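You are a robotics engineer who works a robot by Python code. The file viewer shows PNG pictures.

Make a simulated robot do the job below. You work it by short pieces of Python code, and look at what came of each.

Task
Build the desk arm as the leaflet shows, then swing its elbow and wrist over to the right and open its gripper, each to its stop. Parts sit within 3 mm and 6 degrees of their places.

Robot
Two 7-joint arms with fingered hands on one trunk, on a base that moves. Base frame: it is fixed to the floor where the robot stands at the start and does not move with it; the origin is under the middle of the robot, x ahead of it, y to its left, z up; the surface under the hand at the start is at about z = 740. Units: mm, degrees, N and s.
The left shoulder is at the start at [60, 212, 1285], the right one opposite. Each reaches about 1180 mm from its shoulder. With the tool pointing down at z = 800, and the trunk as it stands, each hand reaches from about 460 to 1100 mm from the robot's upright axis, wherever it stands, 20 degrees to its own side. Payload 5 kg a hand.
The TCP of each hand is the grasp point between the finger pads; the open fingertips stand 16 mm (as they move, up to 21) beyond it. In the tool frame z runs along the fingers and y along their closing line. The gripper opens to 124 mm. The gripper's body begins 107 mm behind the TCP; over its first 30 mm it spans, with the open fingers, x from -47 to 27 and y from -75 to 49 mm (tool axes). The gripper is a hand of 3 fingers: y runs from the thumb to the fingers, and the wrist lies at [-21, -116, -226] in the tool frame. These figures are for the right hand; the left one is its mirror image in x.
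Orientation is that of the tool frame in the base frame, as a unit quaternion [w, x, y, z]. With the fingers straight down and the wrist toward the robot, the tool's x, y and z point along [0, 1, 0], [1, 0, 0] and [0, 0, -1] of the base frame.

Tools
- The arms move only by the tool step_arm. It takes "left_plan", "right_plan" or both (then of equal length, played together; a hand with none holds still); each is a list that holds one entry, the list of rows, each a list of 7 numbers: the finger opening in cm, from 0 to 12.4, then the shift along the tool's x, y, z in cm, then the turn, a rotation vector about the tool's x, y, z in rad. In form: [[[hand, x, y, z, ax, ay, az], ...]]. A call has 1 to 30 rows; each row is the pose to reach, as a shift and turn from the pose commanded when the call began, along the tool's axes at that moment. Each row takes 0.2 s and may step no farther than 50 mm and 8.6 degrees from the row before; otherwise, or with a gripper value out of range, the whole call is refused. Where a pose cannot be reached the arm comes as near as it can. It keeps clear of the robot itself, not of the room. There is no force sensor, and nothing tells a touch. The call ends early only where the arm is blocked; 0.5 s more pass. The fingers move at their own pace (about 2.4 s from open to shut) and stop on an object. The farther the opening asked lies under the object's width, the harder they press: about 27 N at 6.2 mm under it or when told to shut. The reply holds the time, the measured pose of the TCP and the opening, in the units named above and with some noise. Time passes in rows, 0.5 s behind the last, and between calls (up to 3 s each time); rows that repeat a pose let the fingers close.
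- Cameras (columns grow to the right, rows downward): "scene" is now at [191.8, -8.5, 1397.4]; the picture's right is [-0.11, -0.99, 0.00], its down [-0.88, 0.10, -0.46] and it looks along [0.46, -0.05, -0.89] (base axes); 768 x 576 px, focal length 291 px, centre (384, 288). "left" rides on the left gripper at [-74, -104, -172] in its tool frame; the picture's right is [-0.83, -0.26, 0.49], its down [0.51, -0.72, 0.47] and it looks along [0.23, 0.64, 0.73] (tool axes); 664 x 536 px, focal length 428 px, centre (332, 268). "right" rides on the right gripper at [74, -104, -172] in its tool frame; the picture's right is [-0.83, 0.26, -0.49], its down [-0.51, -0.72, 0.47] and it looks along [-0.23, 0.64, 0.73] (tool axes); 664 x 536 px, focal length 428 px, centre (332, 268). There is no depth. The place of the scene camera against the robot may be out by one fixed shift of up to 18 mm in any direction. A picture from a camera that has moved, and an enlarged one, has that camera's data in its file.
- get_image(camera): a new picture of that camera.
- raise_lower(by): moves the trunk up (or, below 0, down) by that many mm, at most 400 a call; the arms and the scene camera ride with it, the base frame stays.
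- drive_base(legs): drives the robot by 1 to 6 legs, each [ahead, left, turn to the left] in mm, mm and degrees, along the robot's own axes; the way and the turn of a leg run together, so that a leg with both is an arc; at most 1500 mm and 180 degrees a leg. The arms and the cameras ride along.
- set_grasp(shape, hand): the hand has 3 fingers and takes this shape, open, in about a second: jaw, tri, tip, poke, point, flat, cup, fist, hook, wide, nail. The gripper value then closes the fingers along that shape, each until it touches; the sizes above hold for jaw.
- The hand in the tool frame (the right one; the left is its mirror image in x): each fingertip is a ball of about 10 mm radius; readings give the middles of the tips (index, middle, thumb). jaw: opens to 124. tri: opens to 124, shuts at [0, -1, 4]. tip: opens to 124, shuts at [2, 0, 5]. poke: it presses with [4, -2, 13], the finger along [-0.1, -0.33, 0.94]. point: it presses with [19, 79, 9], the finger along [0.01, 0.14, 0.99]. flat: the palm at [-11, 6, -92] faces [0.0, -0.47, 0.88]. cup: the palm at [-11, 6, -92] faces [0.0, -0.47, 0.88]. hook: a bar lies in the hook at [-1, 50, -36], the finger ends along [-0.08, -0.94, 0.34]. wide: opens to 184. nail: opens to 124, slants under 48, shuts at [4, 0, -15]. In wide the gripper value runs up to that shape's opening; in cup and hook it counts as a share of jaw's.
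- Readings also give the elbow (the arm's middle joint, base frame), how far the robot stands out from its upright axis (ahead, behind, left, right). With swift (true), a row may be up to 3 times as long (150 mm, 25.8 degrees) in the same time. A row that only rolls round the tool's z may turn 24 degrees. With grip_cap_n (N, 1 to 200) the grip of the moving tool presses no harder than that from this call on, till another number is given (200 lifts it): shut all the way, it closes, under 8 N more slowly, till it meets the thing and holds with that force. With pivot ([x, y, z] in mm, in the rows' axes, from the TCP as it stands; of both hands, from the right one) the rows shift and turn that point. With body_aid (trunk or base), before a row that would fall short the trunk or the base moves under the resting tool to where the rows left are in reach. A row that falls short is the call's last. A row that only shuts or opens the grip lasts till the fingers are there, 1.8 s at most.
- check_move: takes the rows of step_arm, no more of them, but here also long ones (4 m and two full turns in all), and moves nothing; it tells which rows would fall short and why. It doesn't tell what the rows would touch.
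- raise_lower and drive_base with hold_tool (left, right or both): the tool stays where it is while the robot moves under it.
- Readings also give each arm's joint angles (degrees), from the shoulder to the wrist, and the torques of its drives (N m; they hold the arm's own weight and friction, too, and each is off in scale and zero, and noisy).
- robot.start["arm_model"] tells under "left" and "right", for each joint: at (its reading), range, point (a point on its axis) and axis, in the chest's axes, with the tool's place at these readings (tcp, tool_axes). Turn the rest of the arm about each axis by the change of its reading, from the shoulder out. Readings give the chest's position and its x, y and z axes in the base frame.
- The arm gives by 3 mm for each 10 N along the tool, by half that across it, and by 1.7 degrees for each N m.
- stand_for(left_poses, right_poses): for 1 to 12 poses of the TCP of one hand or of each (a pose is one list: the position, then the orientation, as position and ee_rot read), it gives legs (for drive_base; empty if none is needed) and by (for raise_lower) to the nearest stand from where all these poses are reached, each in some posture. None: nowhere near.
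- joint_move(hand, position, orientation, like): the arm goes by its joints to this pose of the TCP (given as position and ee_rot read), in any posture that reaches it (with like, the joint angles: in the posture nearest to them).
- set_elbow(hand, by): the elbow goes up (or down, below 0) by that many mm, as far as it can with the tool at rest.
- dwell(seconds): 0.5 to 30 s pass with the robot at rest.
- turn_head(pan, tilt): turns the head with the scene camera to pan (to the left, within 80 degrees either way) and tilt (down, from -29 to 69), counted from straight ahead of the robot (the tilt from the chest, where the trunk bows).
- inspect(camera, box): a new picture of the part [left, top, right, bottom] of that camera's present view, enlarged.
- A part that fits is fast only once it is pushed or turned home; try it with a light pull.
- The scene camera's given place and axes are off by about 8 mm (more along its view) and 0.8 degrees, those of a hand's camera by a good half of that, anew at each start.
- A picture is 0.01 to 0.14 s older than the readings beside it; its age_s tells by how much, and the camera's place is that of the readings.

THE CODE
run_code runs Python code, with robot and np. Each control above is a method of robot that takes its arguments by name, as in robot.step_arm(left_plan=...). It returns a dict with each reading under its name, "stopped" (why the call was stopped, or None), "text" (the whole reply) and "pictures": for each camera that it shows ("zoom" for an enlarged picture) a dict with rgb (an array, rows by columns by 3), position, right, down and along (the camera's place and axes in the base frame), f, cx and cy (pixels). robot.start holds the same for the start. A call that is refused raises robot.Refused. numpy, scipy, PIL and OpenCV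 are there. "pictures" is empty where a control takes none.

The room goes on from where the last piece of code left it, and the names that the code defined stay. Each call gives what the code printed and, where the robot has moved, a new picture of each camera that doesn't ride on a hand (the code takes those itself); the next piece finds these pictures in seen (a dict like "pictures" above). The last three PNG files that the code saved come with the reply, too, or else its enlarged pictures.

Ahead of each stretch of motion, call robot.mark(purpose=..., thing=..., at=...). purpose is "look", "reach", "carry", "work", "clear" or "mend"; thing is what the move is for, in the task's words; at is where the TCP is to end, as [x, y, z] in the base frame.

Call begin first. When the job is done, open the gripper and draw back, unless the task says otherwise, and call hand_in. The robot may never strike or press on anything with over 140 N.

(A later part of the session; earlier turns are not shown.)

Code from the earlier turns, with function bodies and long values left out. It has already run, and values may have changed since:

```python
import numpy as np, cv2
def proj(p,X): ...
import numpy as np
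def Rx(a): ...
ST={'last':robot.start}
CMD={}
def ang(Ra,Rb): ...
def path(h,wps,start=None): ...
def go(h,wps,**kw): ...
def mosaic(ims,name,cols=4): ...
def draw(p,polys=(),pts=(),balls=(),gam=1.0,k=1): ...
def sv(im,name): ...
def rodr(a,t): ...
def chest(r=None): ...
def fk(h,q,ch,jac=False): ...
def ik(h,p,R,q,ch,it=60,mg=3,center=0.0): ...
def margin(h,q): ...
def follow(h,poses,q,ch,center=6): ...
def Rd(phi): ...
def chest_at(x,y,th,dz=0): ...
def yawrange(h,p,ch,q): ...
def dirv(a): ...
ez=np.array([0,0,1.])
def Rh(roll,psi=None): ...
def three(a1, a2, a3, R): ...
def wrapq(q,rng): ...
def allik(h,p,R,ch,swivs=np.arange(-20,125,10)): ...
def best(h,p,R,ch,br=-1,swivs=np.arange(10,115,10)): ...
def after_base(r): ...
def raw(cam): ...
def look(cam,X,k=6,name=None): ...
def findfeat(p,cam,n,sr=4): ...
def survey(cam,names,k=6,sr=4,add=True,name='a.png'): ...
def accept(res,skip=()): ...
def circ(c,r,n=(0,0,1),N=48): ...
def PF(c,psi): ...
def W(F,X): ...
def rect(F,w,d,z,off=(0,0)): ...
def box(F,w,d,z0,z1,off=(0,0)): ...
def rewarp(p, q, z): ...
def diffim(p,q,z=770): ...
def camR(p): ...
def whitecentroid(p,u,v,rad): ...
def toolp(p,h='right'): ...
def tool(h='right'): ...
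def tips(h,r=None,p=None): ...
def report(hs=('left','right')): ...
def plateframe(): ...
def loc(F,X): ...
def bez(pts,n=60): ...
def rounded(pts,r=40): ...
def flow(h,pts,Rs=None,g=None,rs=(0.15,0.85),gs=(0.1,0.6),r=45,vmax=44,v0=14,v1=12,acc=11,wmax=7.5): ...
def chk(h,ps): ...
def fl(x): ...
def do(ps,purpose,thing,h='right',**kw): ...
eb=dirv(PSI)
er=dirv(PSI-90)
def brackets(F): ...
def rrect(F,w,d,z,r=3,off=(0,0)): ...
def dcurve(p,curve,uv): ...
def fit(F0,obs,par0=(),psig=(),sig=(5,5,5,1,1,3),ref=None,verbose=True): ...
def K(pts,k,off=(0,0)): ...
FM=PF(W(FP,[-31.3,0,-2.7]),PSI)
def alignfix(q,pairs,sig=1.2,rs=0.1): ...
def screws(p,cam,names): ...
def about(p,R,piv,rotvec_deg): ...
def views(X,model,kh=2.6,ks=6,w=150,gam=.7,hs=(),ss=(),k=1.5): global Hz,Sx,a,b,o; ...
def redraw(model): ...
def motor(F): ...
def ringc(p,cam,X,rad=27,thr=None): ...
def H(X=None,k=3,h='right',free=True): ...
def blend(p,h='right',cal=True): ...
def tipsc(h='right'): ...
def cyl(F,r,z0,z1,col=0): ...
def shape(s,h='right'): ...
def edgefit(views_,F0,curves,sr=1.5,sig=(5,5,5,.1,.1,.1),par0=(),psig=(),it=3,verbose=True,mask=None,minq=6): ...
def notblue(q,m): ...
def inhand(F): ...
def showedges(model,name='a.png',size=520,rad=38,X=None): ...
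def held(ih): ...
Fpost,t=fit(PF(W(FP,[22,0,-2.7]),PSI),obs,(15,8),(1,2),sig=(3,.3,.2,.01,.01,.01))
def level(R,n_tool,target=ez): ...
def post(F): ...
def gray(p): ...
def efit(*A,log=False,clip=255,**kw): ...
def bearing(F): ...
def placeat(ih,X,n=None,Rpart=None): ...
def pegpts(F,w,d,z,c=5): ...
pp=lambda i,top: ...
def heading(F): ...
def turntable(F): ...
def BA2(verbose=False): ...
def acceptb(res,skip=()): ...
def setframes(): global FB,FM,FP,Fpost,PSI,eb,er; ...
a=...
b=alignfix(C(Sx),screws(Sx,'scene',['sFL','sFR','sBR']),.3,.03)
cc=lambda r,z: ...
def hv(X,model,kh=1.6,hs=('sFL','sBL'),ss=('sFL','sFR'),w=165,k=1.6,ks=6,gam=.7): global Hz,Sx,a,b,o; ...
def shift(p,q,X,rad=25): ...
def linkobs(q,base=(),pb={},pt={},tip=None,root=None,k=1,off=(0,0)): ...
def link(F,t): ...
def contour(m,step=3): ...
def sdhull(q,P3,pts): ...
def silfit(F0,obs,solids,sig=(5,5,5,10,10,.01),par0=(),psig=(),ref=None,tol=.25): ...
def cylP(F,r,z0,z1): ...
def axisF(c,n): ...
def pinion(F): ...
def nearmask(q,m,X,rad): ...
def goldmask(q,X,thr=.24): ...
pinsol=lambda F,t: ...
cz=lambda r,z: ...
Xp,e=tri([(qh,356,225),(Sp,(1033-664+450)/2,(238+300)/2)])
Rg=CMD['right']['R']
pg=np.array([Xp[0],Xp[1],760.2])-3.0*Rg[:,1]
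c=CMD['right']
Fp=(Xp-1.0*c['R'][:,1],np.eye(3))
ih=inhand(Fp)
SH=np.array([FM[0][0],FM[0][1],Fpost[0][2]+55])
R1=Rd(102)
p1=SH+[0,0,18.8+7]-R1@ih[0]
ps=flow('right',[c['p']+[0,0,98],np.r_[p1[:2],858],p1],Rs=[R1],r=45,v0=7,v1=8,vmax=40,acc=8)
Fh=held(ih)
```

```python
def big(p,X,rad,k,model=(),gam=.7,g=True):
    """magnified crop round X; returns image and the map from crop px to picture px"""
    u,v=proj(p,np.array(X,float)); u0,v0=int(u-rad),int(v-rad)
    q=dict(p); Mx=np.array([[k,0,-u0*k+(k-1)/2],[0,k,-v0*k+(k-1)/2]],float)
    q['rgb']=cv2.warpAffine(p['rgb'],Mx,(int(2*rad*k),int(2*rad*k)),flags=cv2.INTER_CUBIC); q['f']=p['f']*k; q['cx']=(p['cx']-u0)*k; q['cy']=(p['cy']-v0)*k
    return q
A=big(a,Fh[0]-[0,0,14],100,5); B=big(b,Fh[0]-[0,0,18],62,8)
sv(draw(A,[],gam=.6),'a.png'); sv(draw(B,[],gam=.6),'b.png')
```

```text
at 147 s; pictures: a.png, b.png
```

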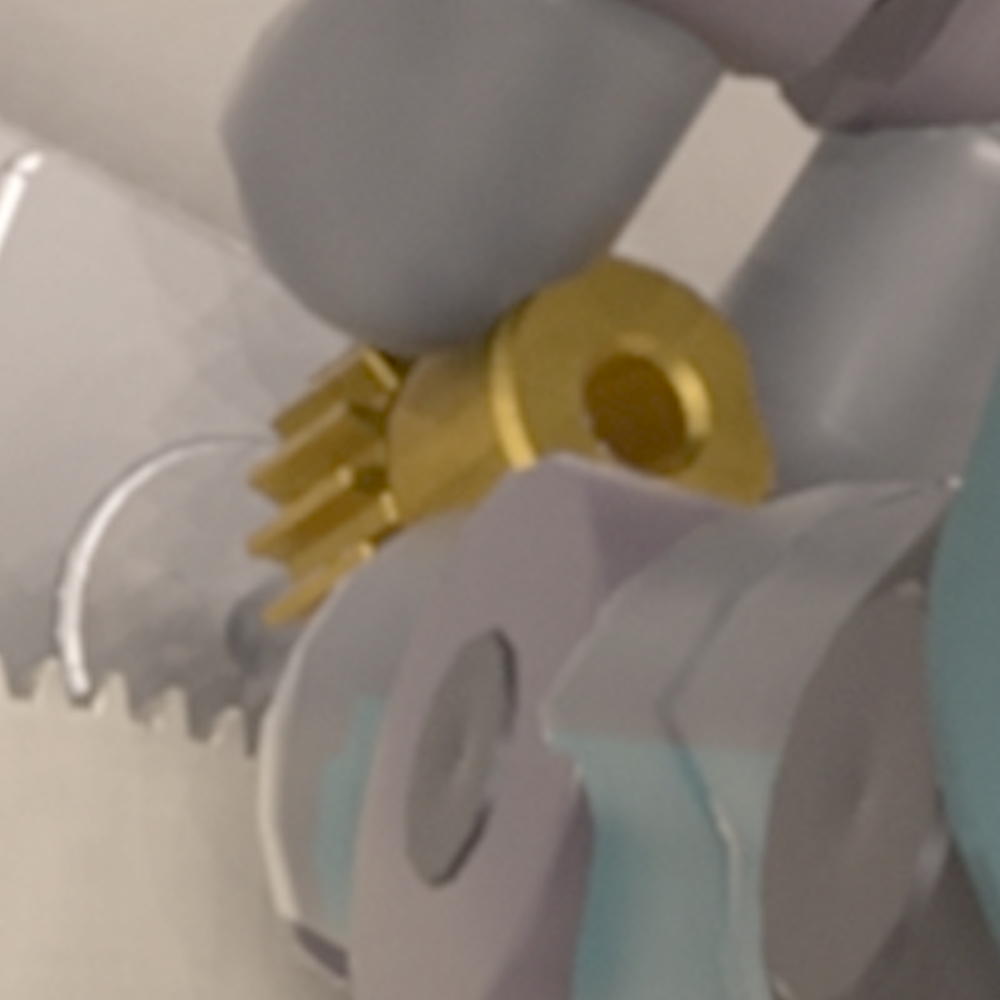

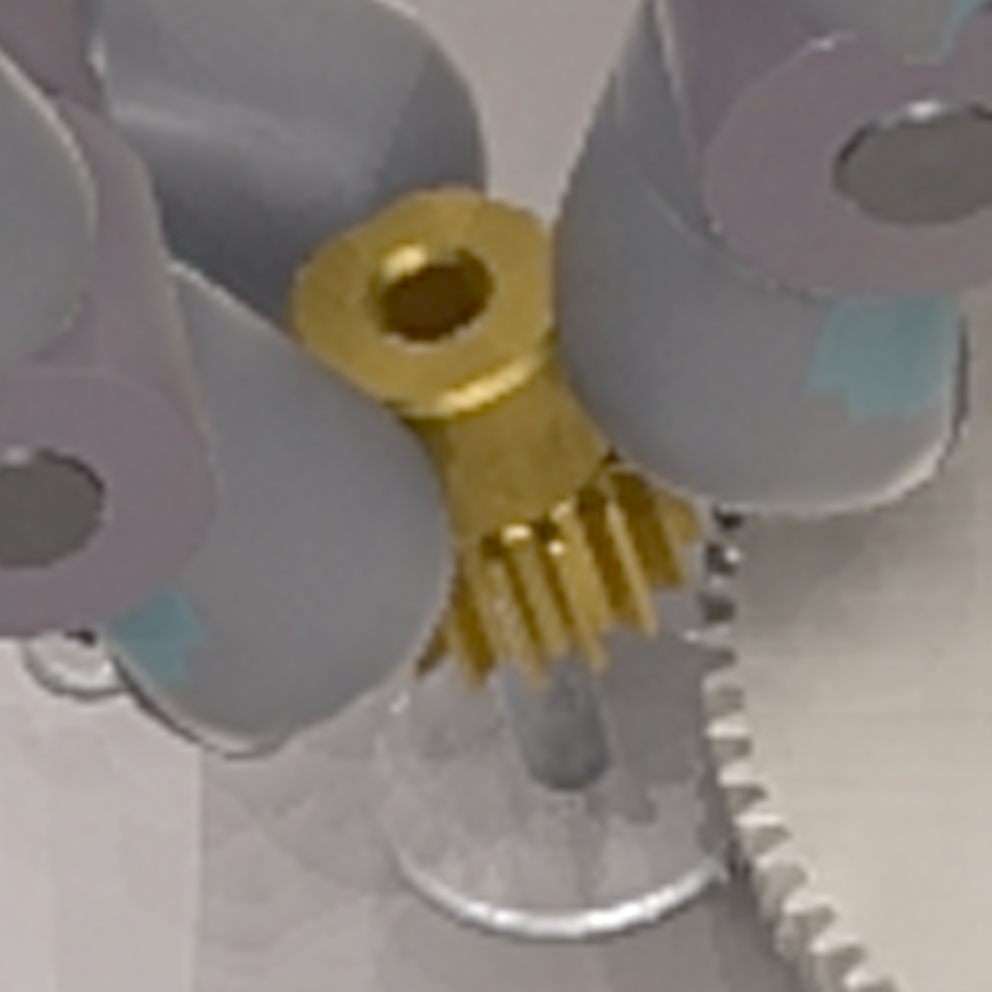

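```python
cz=lambda r,z:(lambda F,p:circ(W(F,[0,0,z]),r,F[1][:,2],96))
obs=[(A,cz(10.05,-18.8),[(273,430),(250,482),(247,548),(265,620)]),
     (A,cz(7.2,-.3),[(620,258),(680,282),(720,315),(752,380),(772,450),(768,495)]),
     (A,cz(7.1,-.25),[(500,340),(497,380),(505,425),(520,460)]),
     (A,lambda F,p:W(F,[0,0,0]),[(645,410)]*2),
     (A,cz(7.31,-10.1),[(390,430),(388,470),(398,510),(405,385)]),
     (B,cz(10.05,-18.8),[(420,675),(477,688),(538,687),(600,668),(650,635),(682,585),(700,530)]),
     (B,cz(7.2,-.3),[(293,310),(310,262),(440,188),(500,202),(550,240)]),
     (B,lambda F,p:W(F,[0,0,0]),[(430,295)]*2),
     (B,cz(7.1,-.25),[(410,410),(450,407),(490,392),(520,372)]),
     (B,cz(7.31,-10.1),[(470,542),(510,530),(560,505),(605,470)])]
Fq,_=fit(Fh,obs,sig=(3,3,3,10,10,.01),ref=(Fh[0],np.eye(3)))
print('bottom',W(Fq,[0,0,-18.8]),'axis',Fq[1][:,2])
Fs0=(np.array([SH[0],SH[1],SH[2]-13]),np.eye(3))
obs=[(A,lambda F,p:circ(W(F,[0,0,-.2]),p[0],ez,96),[(72,670),(68,600),(85,540),(120,490),(170,452)]),
     (B,lambda F,p:circ(W(F,[0,0,-.2]),p[0],ez,96),[(410,868),(450,898),(500,917),(550,924),(600,920),(650,905),(690,882)]),
     (A,cz(2.5,0),[(228,630),(240,600),(245,665)]),(B,cz(2.5,0),[(565,790),(530,778),(600,772),(608,750)])]
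Fs,pp=fit(Fs0,obs,[10.8],[.5],sig=(2,2,1,.01,.01,.01),ref=Fs0)
md=pinion(Fq)+[(circ(Fs[0],pp[0],ez),3),(circ(Fs[0],2.5,ez),3),(circ(Fs[0]+[0,0,13],2.5,ez),3)]
mosaic([cv2.resize(draw(A,md,gam=.6),(800,800),interpolation=cv2.INTER_AREA),cv2.resize(draw(B,md,gam=.6),(800,800),interpolation=cv2.INTER_AREA)],'a.png')
```

```text
pos [367.97 264.96 829.29] loc [-0.15  0.53 -1.88] rot [-2.68 -0.03 27.  ] par [] sd [0.19 0.11 0.25 0.91 0.55 0.01]
res mm [-0.28 -0.05  0.03  0.14  0.19  0.13  0.16 -0.22  0.03  0.15  0.14  0.03 -0.06 -0.15 -0.29  0.01 -0.29  0.01 -0.02 -0.04 -0.17  0.1  -0.1   0.02  0.23  0.33
  0.32 -0.12 -0.2  -0.11 -0.05  0.28 -0.04 -0.18 -0.09  0.15 -0.09  0.15  0.04  0.12  0.07  0.02  0.24  0.02 -0.    0.43]
bottom [368.19 264.12 810.51] axis [-0.01  0.04  1.  ]
pos [368.18 264.74 792.6 ] loc [0.05 0.31 0.23] rot [-0.  0. -0.] par [11.08] sd [0.23 0.2  0.32 0.01 0.01 0.01 0.17]
res mm [ 0.02  0.1   0.02 -0.14 -0.14 -0.34 -0.16  0.01  0.16  0.23  0.24  0.14 -0.01  0.3  -0.59 -0.09 -0.11 -0.22 -0.28]
at 147 s; pictures: a.png
```

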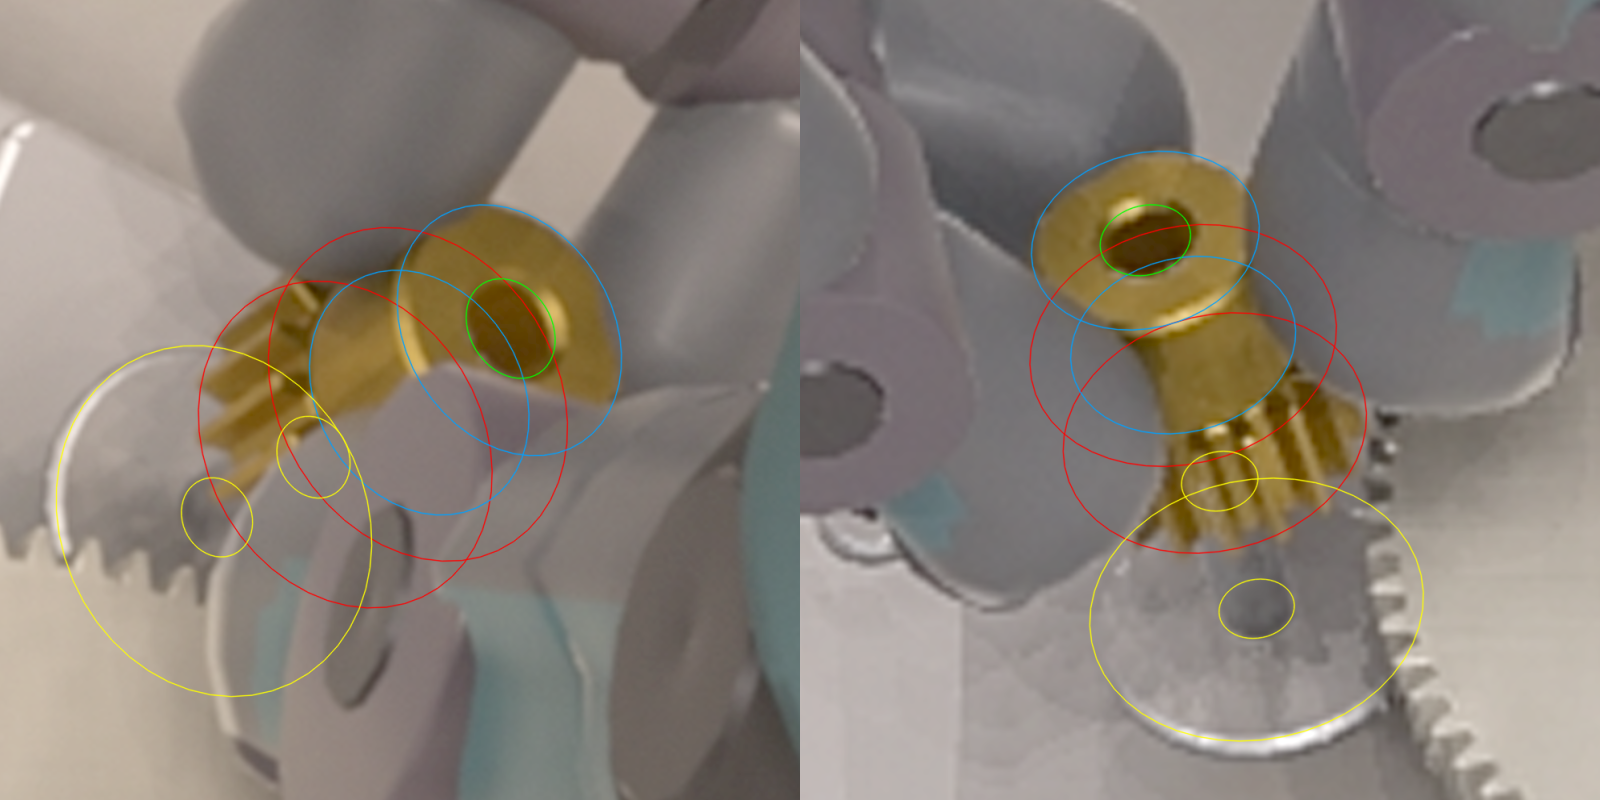

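```python
ih=inhand(Fq); ihb=inhand((W(Fq,[0,0,-18.8]),Fq[1]))
SH=Fs[0]+[0,0,13]
pa,Ra=placeat(ihb,SH+[0,0,2.5]); print(pa,ang(Ra,CMD['right']['R']))
ps=path('right',[dict(p=pa,R=Ra,n=2),dict(p=pa-[0,0,10.5],v=2.7)])
do(ps,'carry','pinion')
Fh=held(ih)
hv(Fh[0]-[0,0,12],pinion(Fh)+[(circ(SH-[0,0,13],11,ez),3)],kh=2.2,hs=('sFL',))
print(ST['last']['right_fingertips'])
```

```text
[368.77 262.15 829.13] 2.6560643992876996
every row is in reach
right tcp [368.67 262.36 820.52] err [-0.1   0.21  1.89] (read [-0.37  0.45 -0.73] ) aerr [-0.23  0.06 -0.23] w 4.5 q [ 105.   25. -109.   87.  111.  -34.  -42.]
cam shift [ 0.2  -0.42 -0.25 -0.05 -0.02 -0.01] res [-0.    0.01]
cam shift [ 0.01 -0.04 -0.01 -0.01 -0.   -0.  ] res [ 0.02  0.03 -0.01 -0.03]
[[11.5, 10.7, 4.9], [-11.8, 10.6, 5.0], [0.2, -14.7, 2.9]]
at 149 s; pictures: scene, a.png, b.png
```

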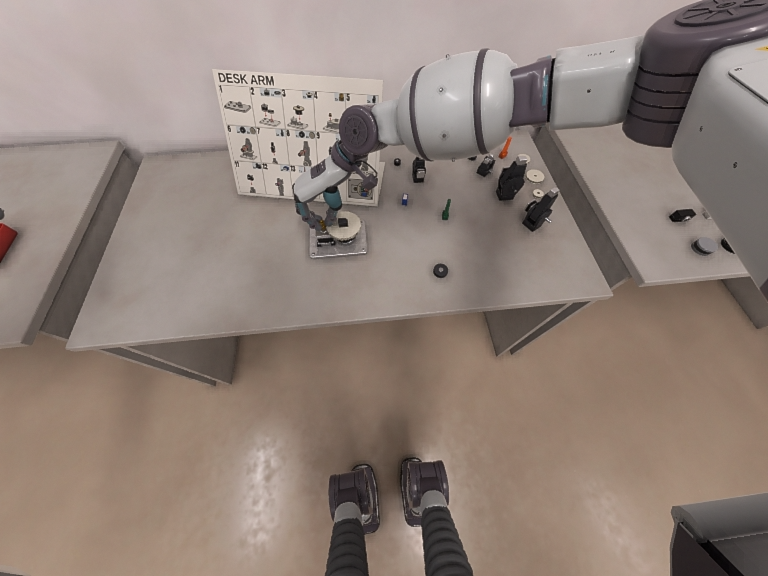

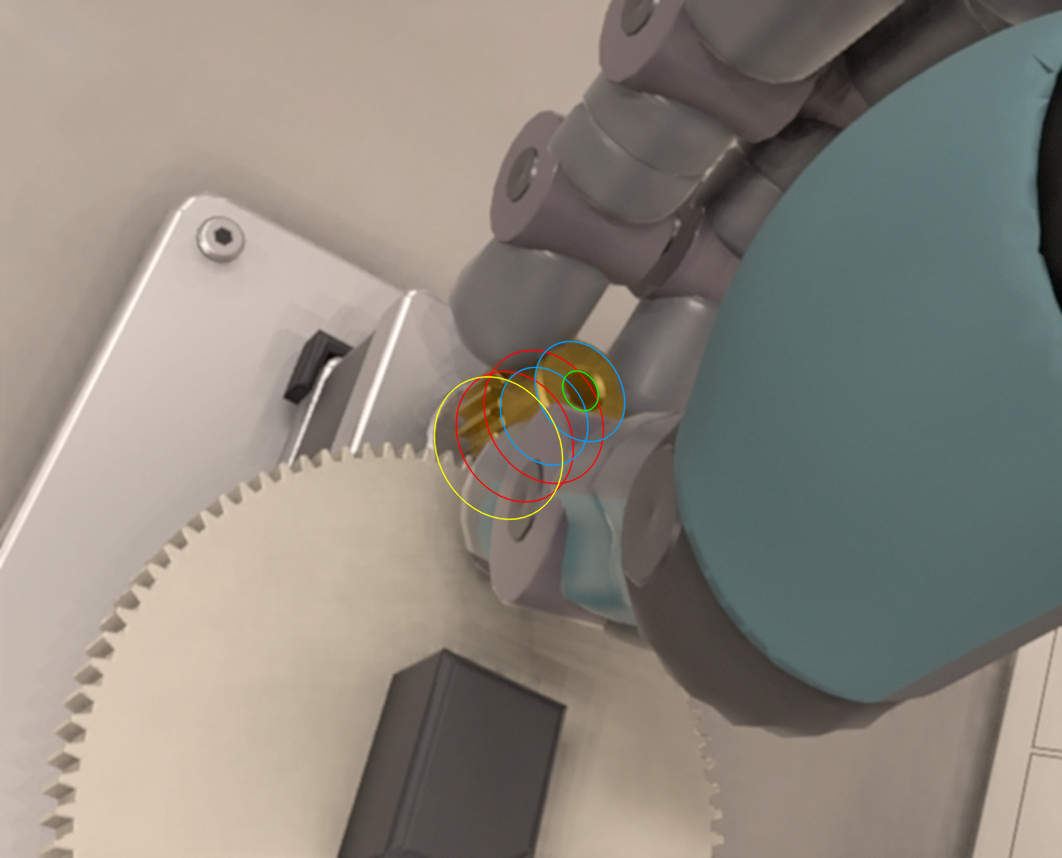

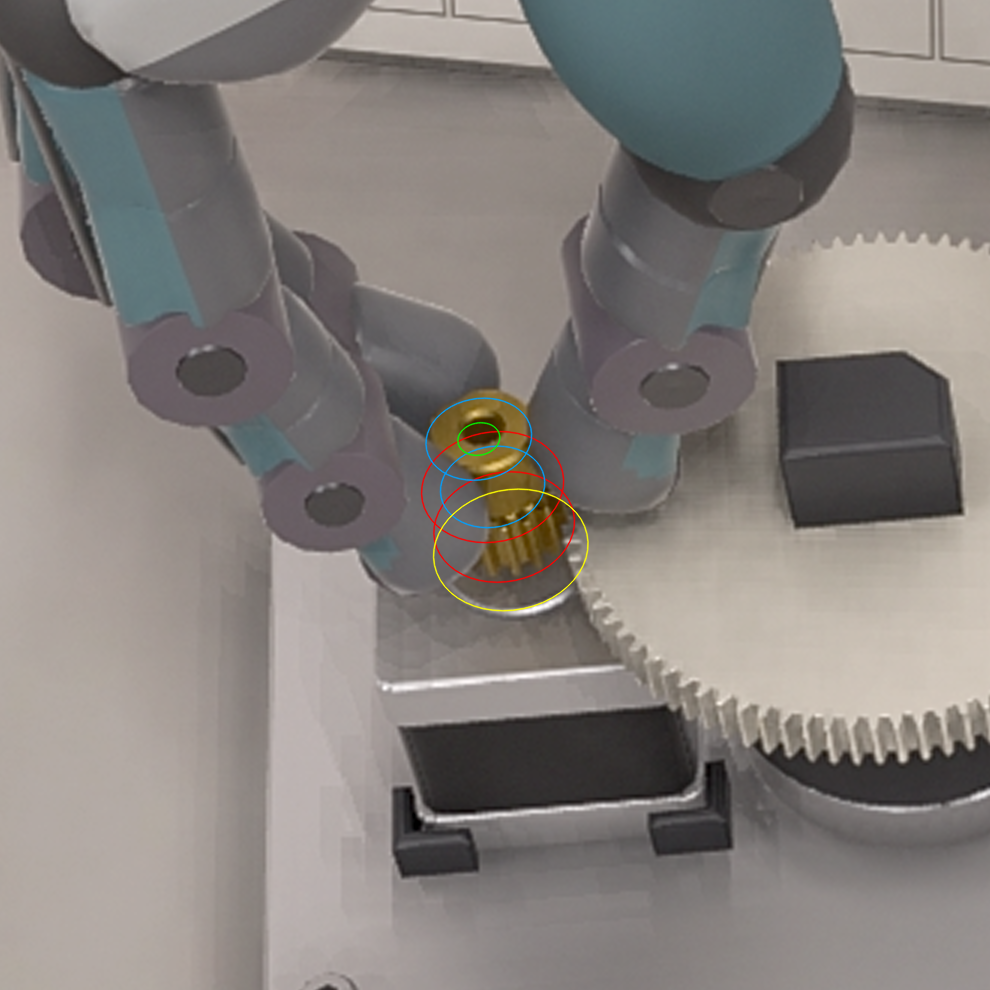

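```python
A=big(a,Fh[0]-[0,0,10],80,5); B=big(b,Fh[0]-[0,0,12],50,8)
mosaic([draw(A,[],gam=.6),draw(B,[],gam=.6)],'a.png')
```

```text
at 149 s; pictures: a.png
```

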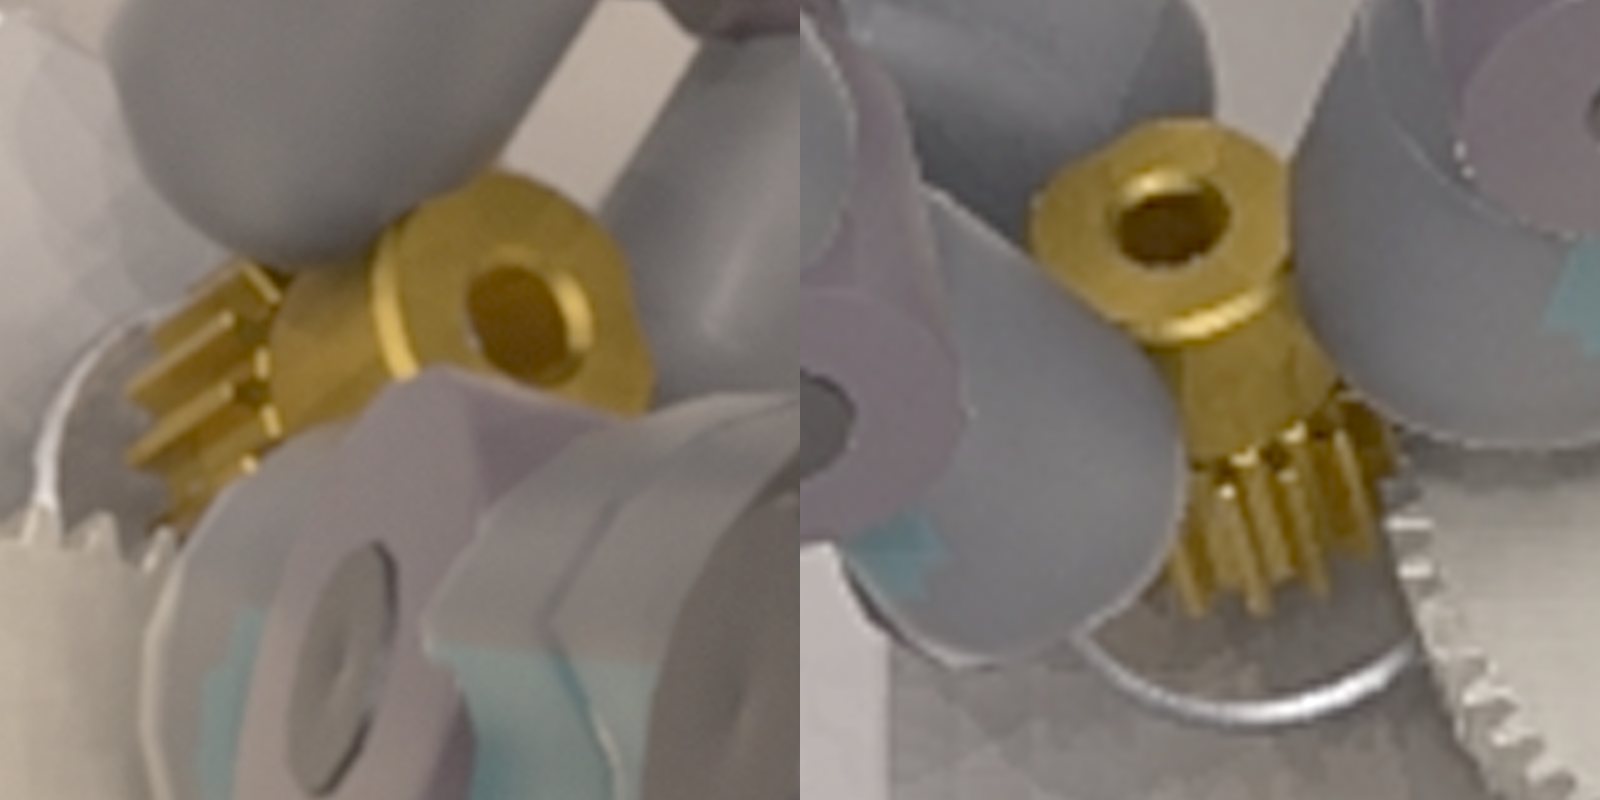

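```python
Bx=lambda L:[(u-800,v) for u,v in L]
obs=[(A,cz(10.05,-18.8),[(152,338),(127,392),(128,460)]),
     (A,cz(7.2,-.3),[(505,168),(560,190),(605,228),(635,300),(653,380)]),
     (A,cz(7.1,-.25),[(385,250),(381,295),(390,340),(402,368)]),
     (A,lambda F,p:W(F,[0,0,0]),[(527,320)]*2),
     (A,cz(7.31,-10.1),[(272,345),(272,390),(282,425),(288,300)]),
     (B,cz(10.05,-18.8),Bx([(1196,615),(1260,614),(1322,593),(1366,556)])),
     (B,cz(7.2,-.3),Bx([(1030,235),(1045,193),(1180,118),(1235,130),(1280,165)])),
     (B,lambda F,p:W(F,[0,0,0]),Bx([(1168,222)]*2)),
     (B,cz(7.1,-.25),Bx([(1160,335),(1200,328),(1240,312),(1270,292)])),
     (B,cz(7.31,-10.1),Bx([(1200,462),(1245,452),(1295,425),(1330,392)]))]
Fq,_=fit(Fh,obs,sig=(3,3,3,10,10,.01),ref=(SH,np.eye(3)))
print('bottom',W(Fq,[0,0,-18.8])-SH,'axis',Fq[1][:,2])
obs=[(A,cz(11.08,-.2),[(44,490),(52,430),(80,375),(120,335)]),
     (B,cz(11.08,-.2),Bx([(1090,652),(1140,688),(1200,708),(1280,712),(1350,692),(1400,660)]))]
Fs,pp=fit(Fs0,obs,sig=(2,2,1,.01,.01,.01),ref=Fs0)
```

```text
pos [367.78 263.66 818.93] loc [-0.4  -1.08 13.33] rot [-0.08  0.78 27.  ] par [] sd [0.2  0.12 0.26 1.43 0.62 0.01]
res mm [-0.22  0.13  0.1  -0.   -0.12 -0.14 -0.64 -0.25  0.24  0.23  0.17  0.11  0.01 -0.08  0.01 -0.08  0.04  0.05 -0.02 -0.04  0.12  0.22  0.12 -0.32  0.06  0.03
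  0.32  0.07 -0.33  0.05  0.23  0.05  0.23 -0.01 -0.09 -0.11 -0.06 -0.12 -0.23 -0.3  -0.11]
bottom [-0.64 -1.16 -5.47] axis [0.01 0.   1.  ]
pos [368.44 263.76 792.32] loc [ 0.32 -0.67 -0.05] rot [-0. -0.  0.] par [] sd [0.2  0.24 0.34 0.01 0.01 0.01]
res mm [ 0.11  0.11 -0.04 -0.1   0.08 -0.05 -0.06  0.06  0.01 -0.14]
at 149 s; pictures: none, as the robot has not moved
```

```python
c=CMD['right']; p0=c['p'].copy(); R0=c['R'].copy()
SH=np.array([368.2,264.3,805.5])
Rp=Rd(102)
pp_=np.array([SH[0],SH[1],837.])-Rp@np.array([0,-11.,0])
robot.mark(purpose='carry',thing='pinion',at=fl(p0-[0,0,2.5]))
go('right',[dict(p=p0-[0,0,2.5],n=1),dict(g=17,n=2)],grip_cap_n=200,quiet=True)
ps=flow('right',[np.r_[p0[:2],837.],pp_],Rs=[Rp],g=0,gs=(0.62,1),r=7,vmax=9,v0=6,v1=6)
do(ps,'reach','pinion')
Fh=(np.array([SH[0],SH[1],812.2]),np.eye(3))
hv(Fh[0]-[0,0,5],pinion(Fh)+[(circ(SH-[0,0,13],11,ez),3)],kh=2.2,hs=('sFL',))
print(ST['last']['right_fingertips'])
```

```text
every row is in reach
right tcp [365.54 277.72 838.76] err [-0.37  2.66  1.76] (read [-0.81  1.24  1.1 ] ) aerr [ 0.16 -0.04 -0.18] w 0.0 q [ 108.   23. -111.   88.  110.  -35.  -38.]
cam shift [ 0.45  0.07  0.04  0.01 -0.04 -0.02] res [0.01 0.  ]
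cam shift [-0.02  0.02 -0.02 -0.    0.    0.  ] res [ 0.02  0.04 -0.02 -0.03]
[[13.7, 7.1, 5.3], [-11.6, 7.7, 4.7], [-0.4, -8.9, 3.9]]
at 152 s; pictures: scene, a.png, b.png
```

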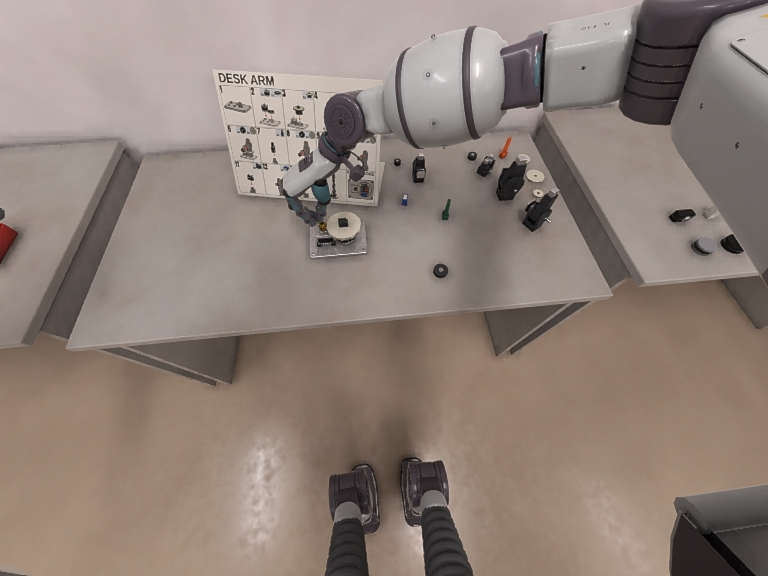

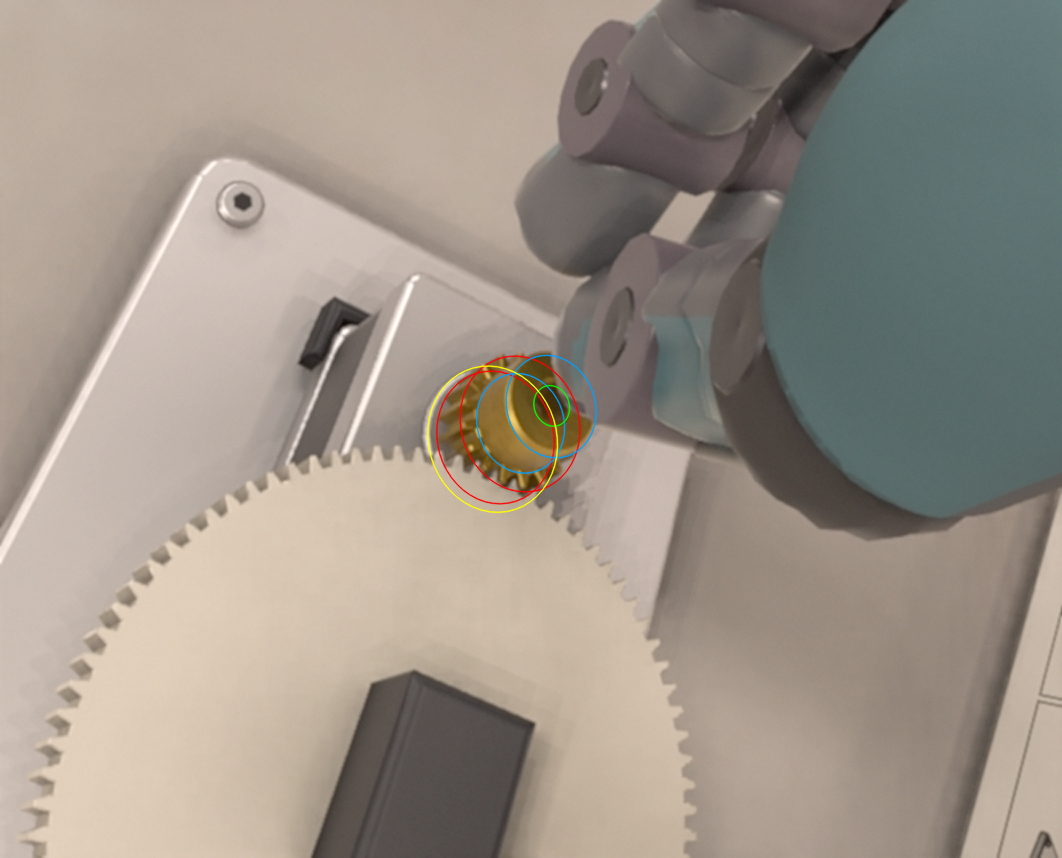

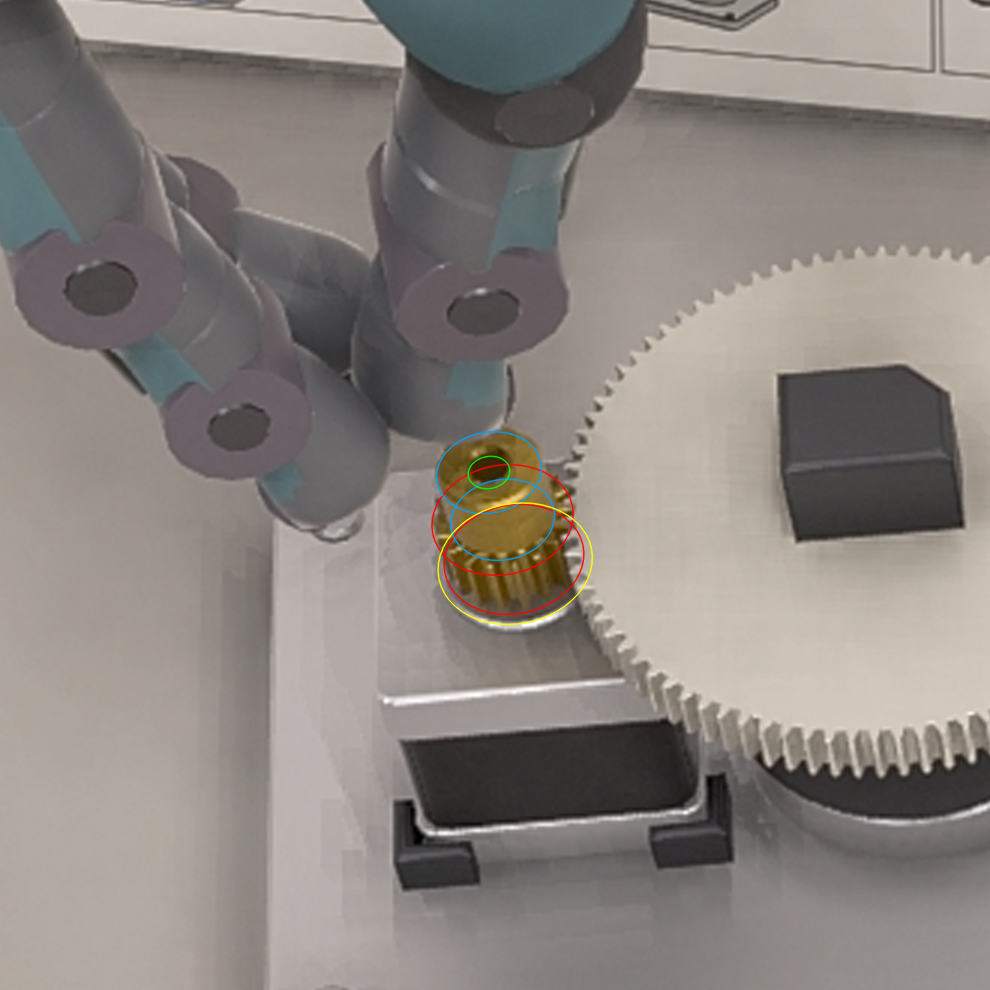

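```python
Sbefore=b; Abefore=a
pp_=np.array([SH[0],SH[1]-1.0,831.])-Rp@np.array([-.2,-9.,0])
ps=path('right',[dict(p=pp_,n=1),dict(p=pp_-[0,0,15],v=3)])
do(ps,'work','pinion')
hv(Fh[0]-[0,0,5],pinion(Fh)+[(circ(SH-[0,0,13],11,ez),3)],kh=2.2,hs=('sFL',))
print(ST['last']['right_fingertips'],ST['last']['right_joint torques'])
print(shift(Sbefore,b,Fh[0]+[-9,0,-14],10))
```

```text
every row is in reach
right tcp [367.33 273.92 827.24] err [ 1.19  1.85 11.24] (read [ 2.57  0.54 11.4 ] ) aerr [ 0.25 -0.46 -0.28] w 0.0 q [ 107.   23. -110.   87.  109.  -34.  -38.]
cam shift [ 0.97  1.26  0.46  0.12 -0.07 -0.04] res [ 0.02 -0.  ]
cam shift [ 0.02 -0.02 -0.   -0.   -0.   -0.  ] res [ 0.02  0.02 -0.01 -0.03]
[[12.1, 4.9, 5.8], [-11.8, 3.8, 2.7], [-0.3, -2.4, 1.5]] [31.08, -3.4, 7.05, 0.99, 0.04, -0.13, 0.04]
(np.float64(0.0), np.float64(1.5), 0.89)
at 154 s; pictures: scene, a.png, b.png
```

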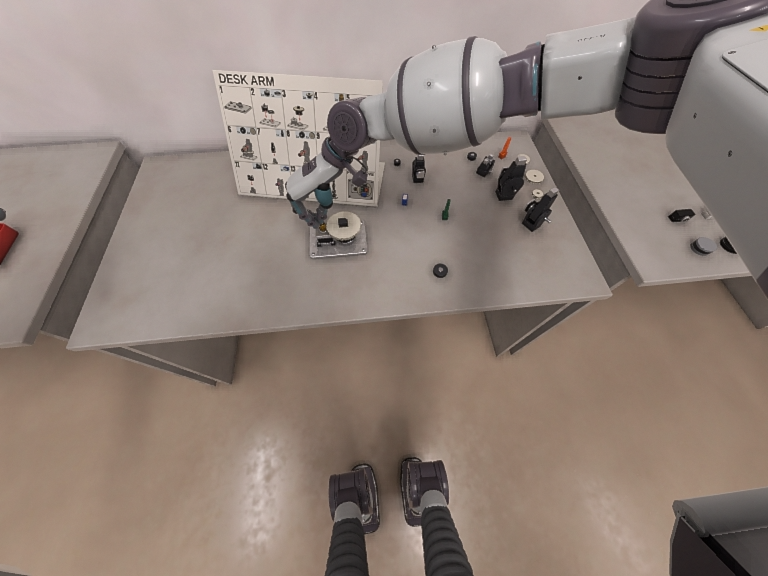

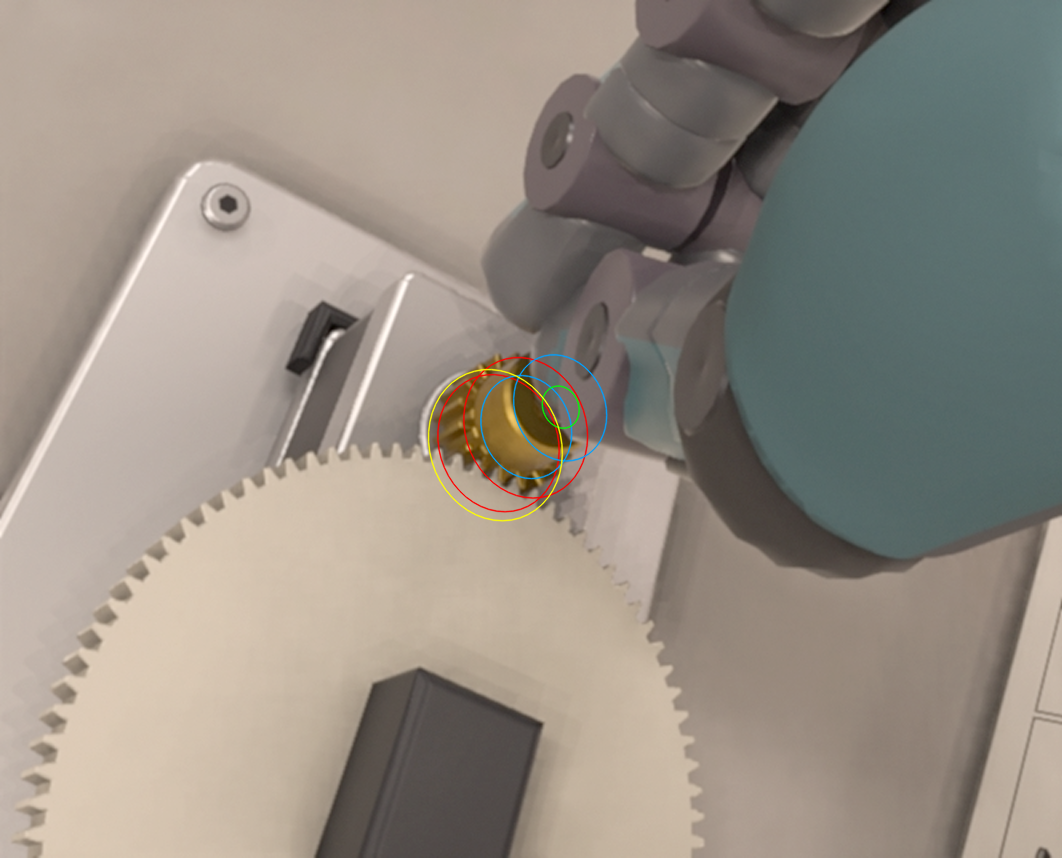

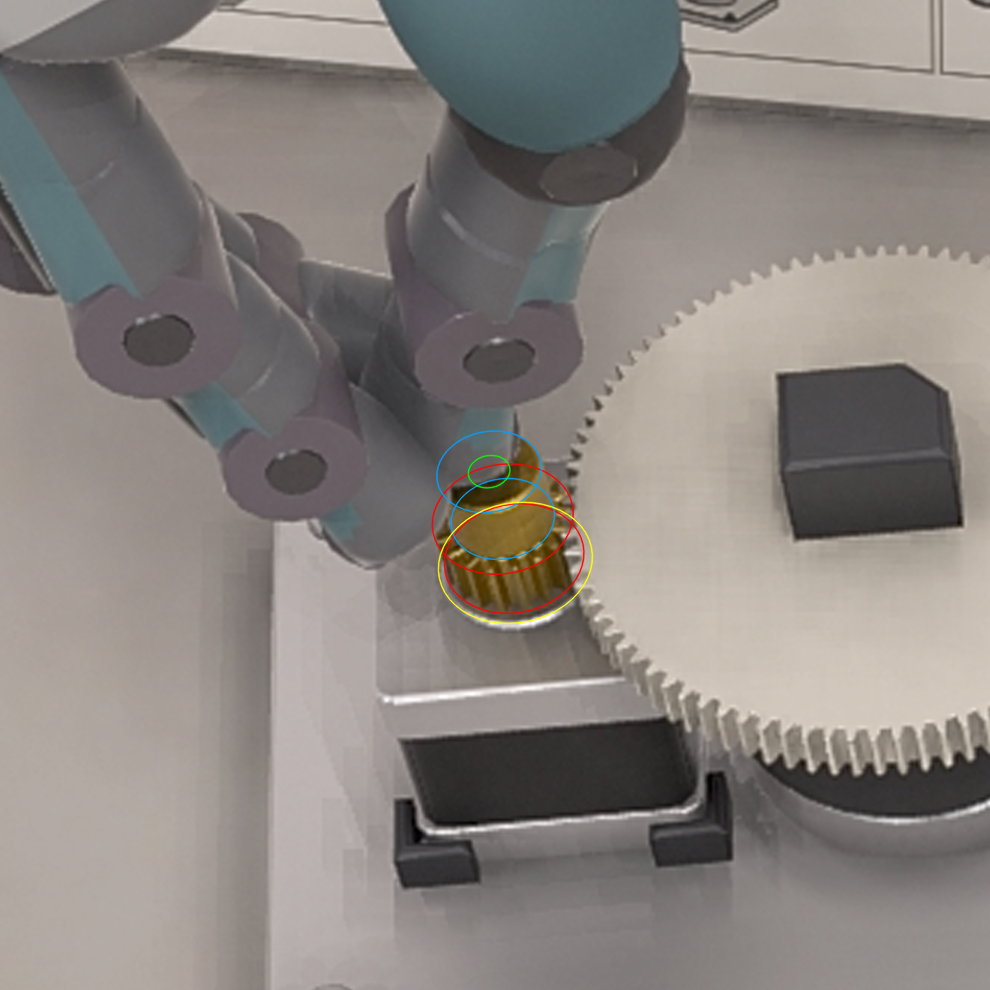

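```python
Spress=b
c=CMD['right']; Rt=Rp@Rx(5)
hub=np.array([SH[0],SH[1]-.6,811.])
pt=hub-Rt@np.array([0,2.,4.]); print(pt)
ps=path('right',[dict(p=np.r_[c['p'][:2],831.5],v=8),dict(p=np.r_[pt[:2],831.5],R=Rt,g=18,n=2),dict(p=pt,v=6)])
do(ps,'reach','pinion')
hv(Fh[0]-[0,0,5],pinion(Fh)+[(circ(SH-[0,0,13],11,ez),3)],kh=2.2,hs=('sFL',))
print(ST['last']['right_fingertips'])
for q in (Sbefore,Spress): print(shift(q,b,Fh[0]+[-9,0,-14],8))
```

```text
[368.54 262.09 815.16]
every row is in reach
right tcp [369.17 261.94 816.73] err [ 0.63 -0.16  1.57] (read [0.26 0.01 1.54] ) aerr [0.04 0.25 0.06] w 15.2 q [ 109.   21. -113.   86.  108.  -37.  -35.]
cam shift [ 0.6  -0.44 -0.21 -0.05 -0.05 -0.03] res [0.   0.01]
cam shift [ 0.03 -0.05 -0.01 -0.01 -0.   -0.01] res [ 0.02 -0.01 -0.01  0.01]
[[11.4, 17.9, 5.1], [-12.0, 17.5, 5.2], [1.0, -20.0, 3.8]]
(np.float64(-1.25), np.float64(1.75), 0.88)
(np.float64(-1.25), np.float64(0.5), 0.89)
at 155 s; pictures: scene, a.png, b.png
```

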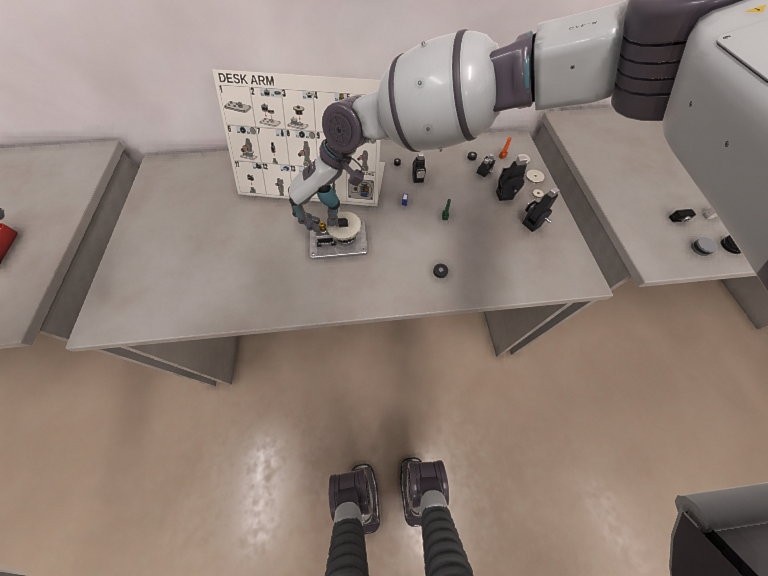

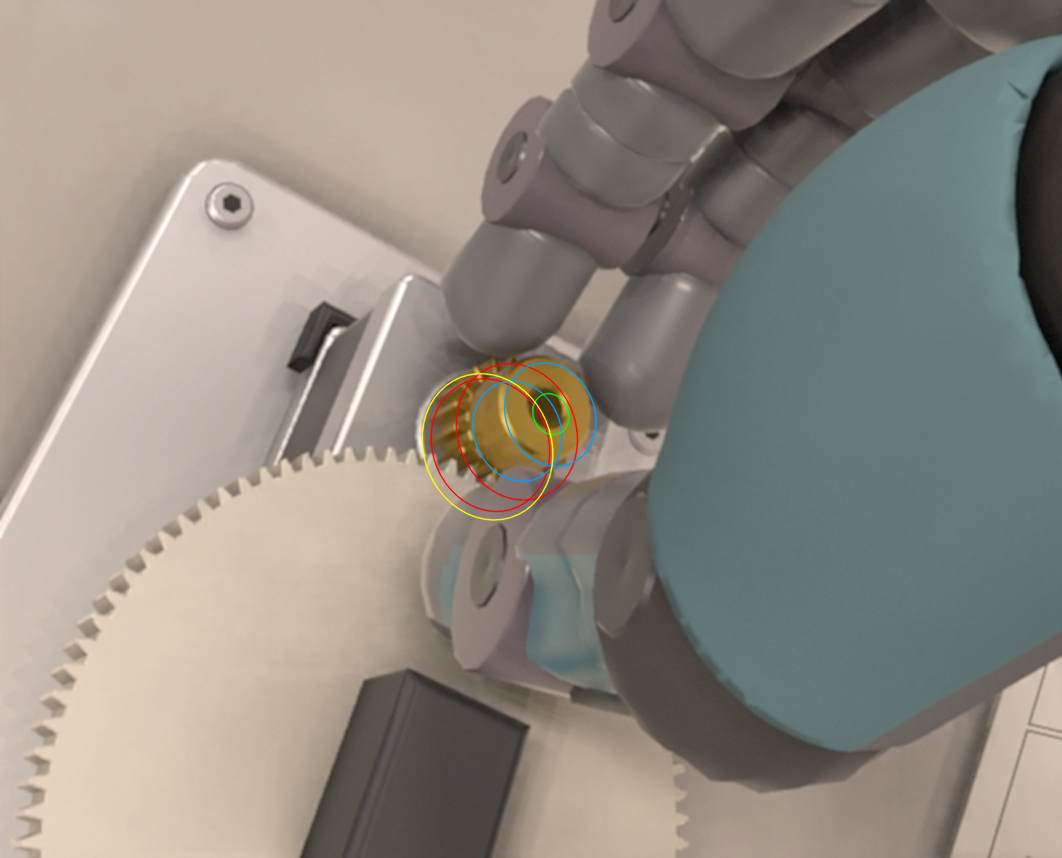

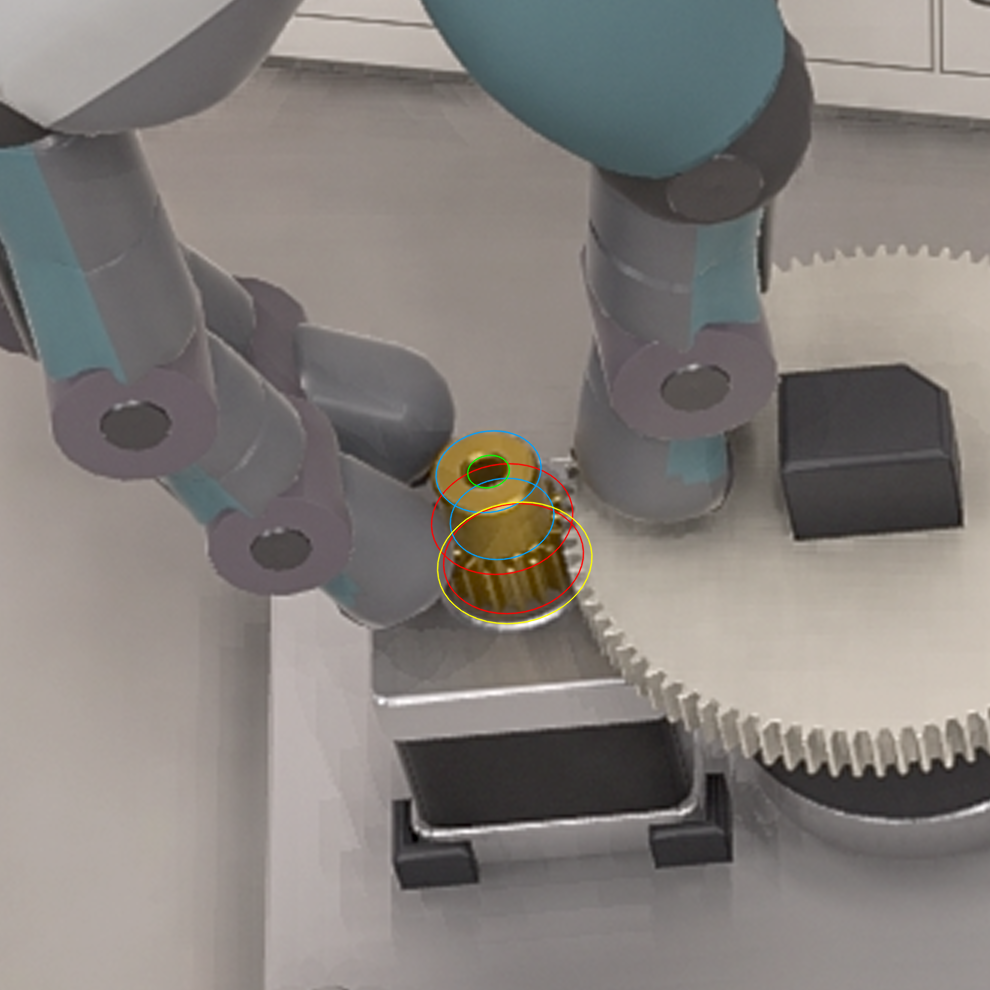

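```python
S0=b; c=CMD['right']; p0=c['p'].copy()
robot.mark(purpose='work',thing='pinion',at=fl(p0+[0,0,3]))
go('right',[dict(g=0,n=3),dict(p=p0+[0,0,3],n=2)],grip_cap_n=10)
hv(Fh[0]-[0,0,5],pinion(Fh)+[(circ(SH-[0,0,13],11,ez),3)],kh=2.2,hs=('sFL',))
print(ST['last']['right_fingertips'])
print('pinion',shift(S0,b,Fh[0]+[-9,0,-14],8),'motor',shift(S0,b,W(FM,[-21,-21,40]),10),shift(S0,b,FM[0]-21*eb-21*er+[0,0,38],10))
```

```text
right tcp [370.39 263.06 818.94] err [1.85 0.97 0.78] (read [-0.04 -0.99 -0.56] ) aerr [-0.07  0.14  0.01] w 5.0 q [ 109.   21. -113.   86.  108.  -37.  -35.]
cam shift [ 0.78 -0.85 -0.35 -0.09 -0.06 -0.03] res [0.   0.02]
cam shift [ 0.02 -0.03 -0.01 -0.   -0.   -0.  ] res [ 0.01 -0.02 -0.01  0.02]
[[12.1, 17.1, 5.0], [-13.1, 6.4, 3.6], [-0.3, -8.9, 2.9]]
pinion (np.float64(-2.75), np.float64(2.75), 0.47) motor (np.float64(-2.5), np.float64(0.25), 0.98) (np.float64(-2.5), np.float64(0.0), 0.97)
at 157 s; pictures: scene, a.png, b.png
```

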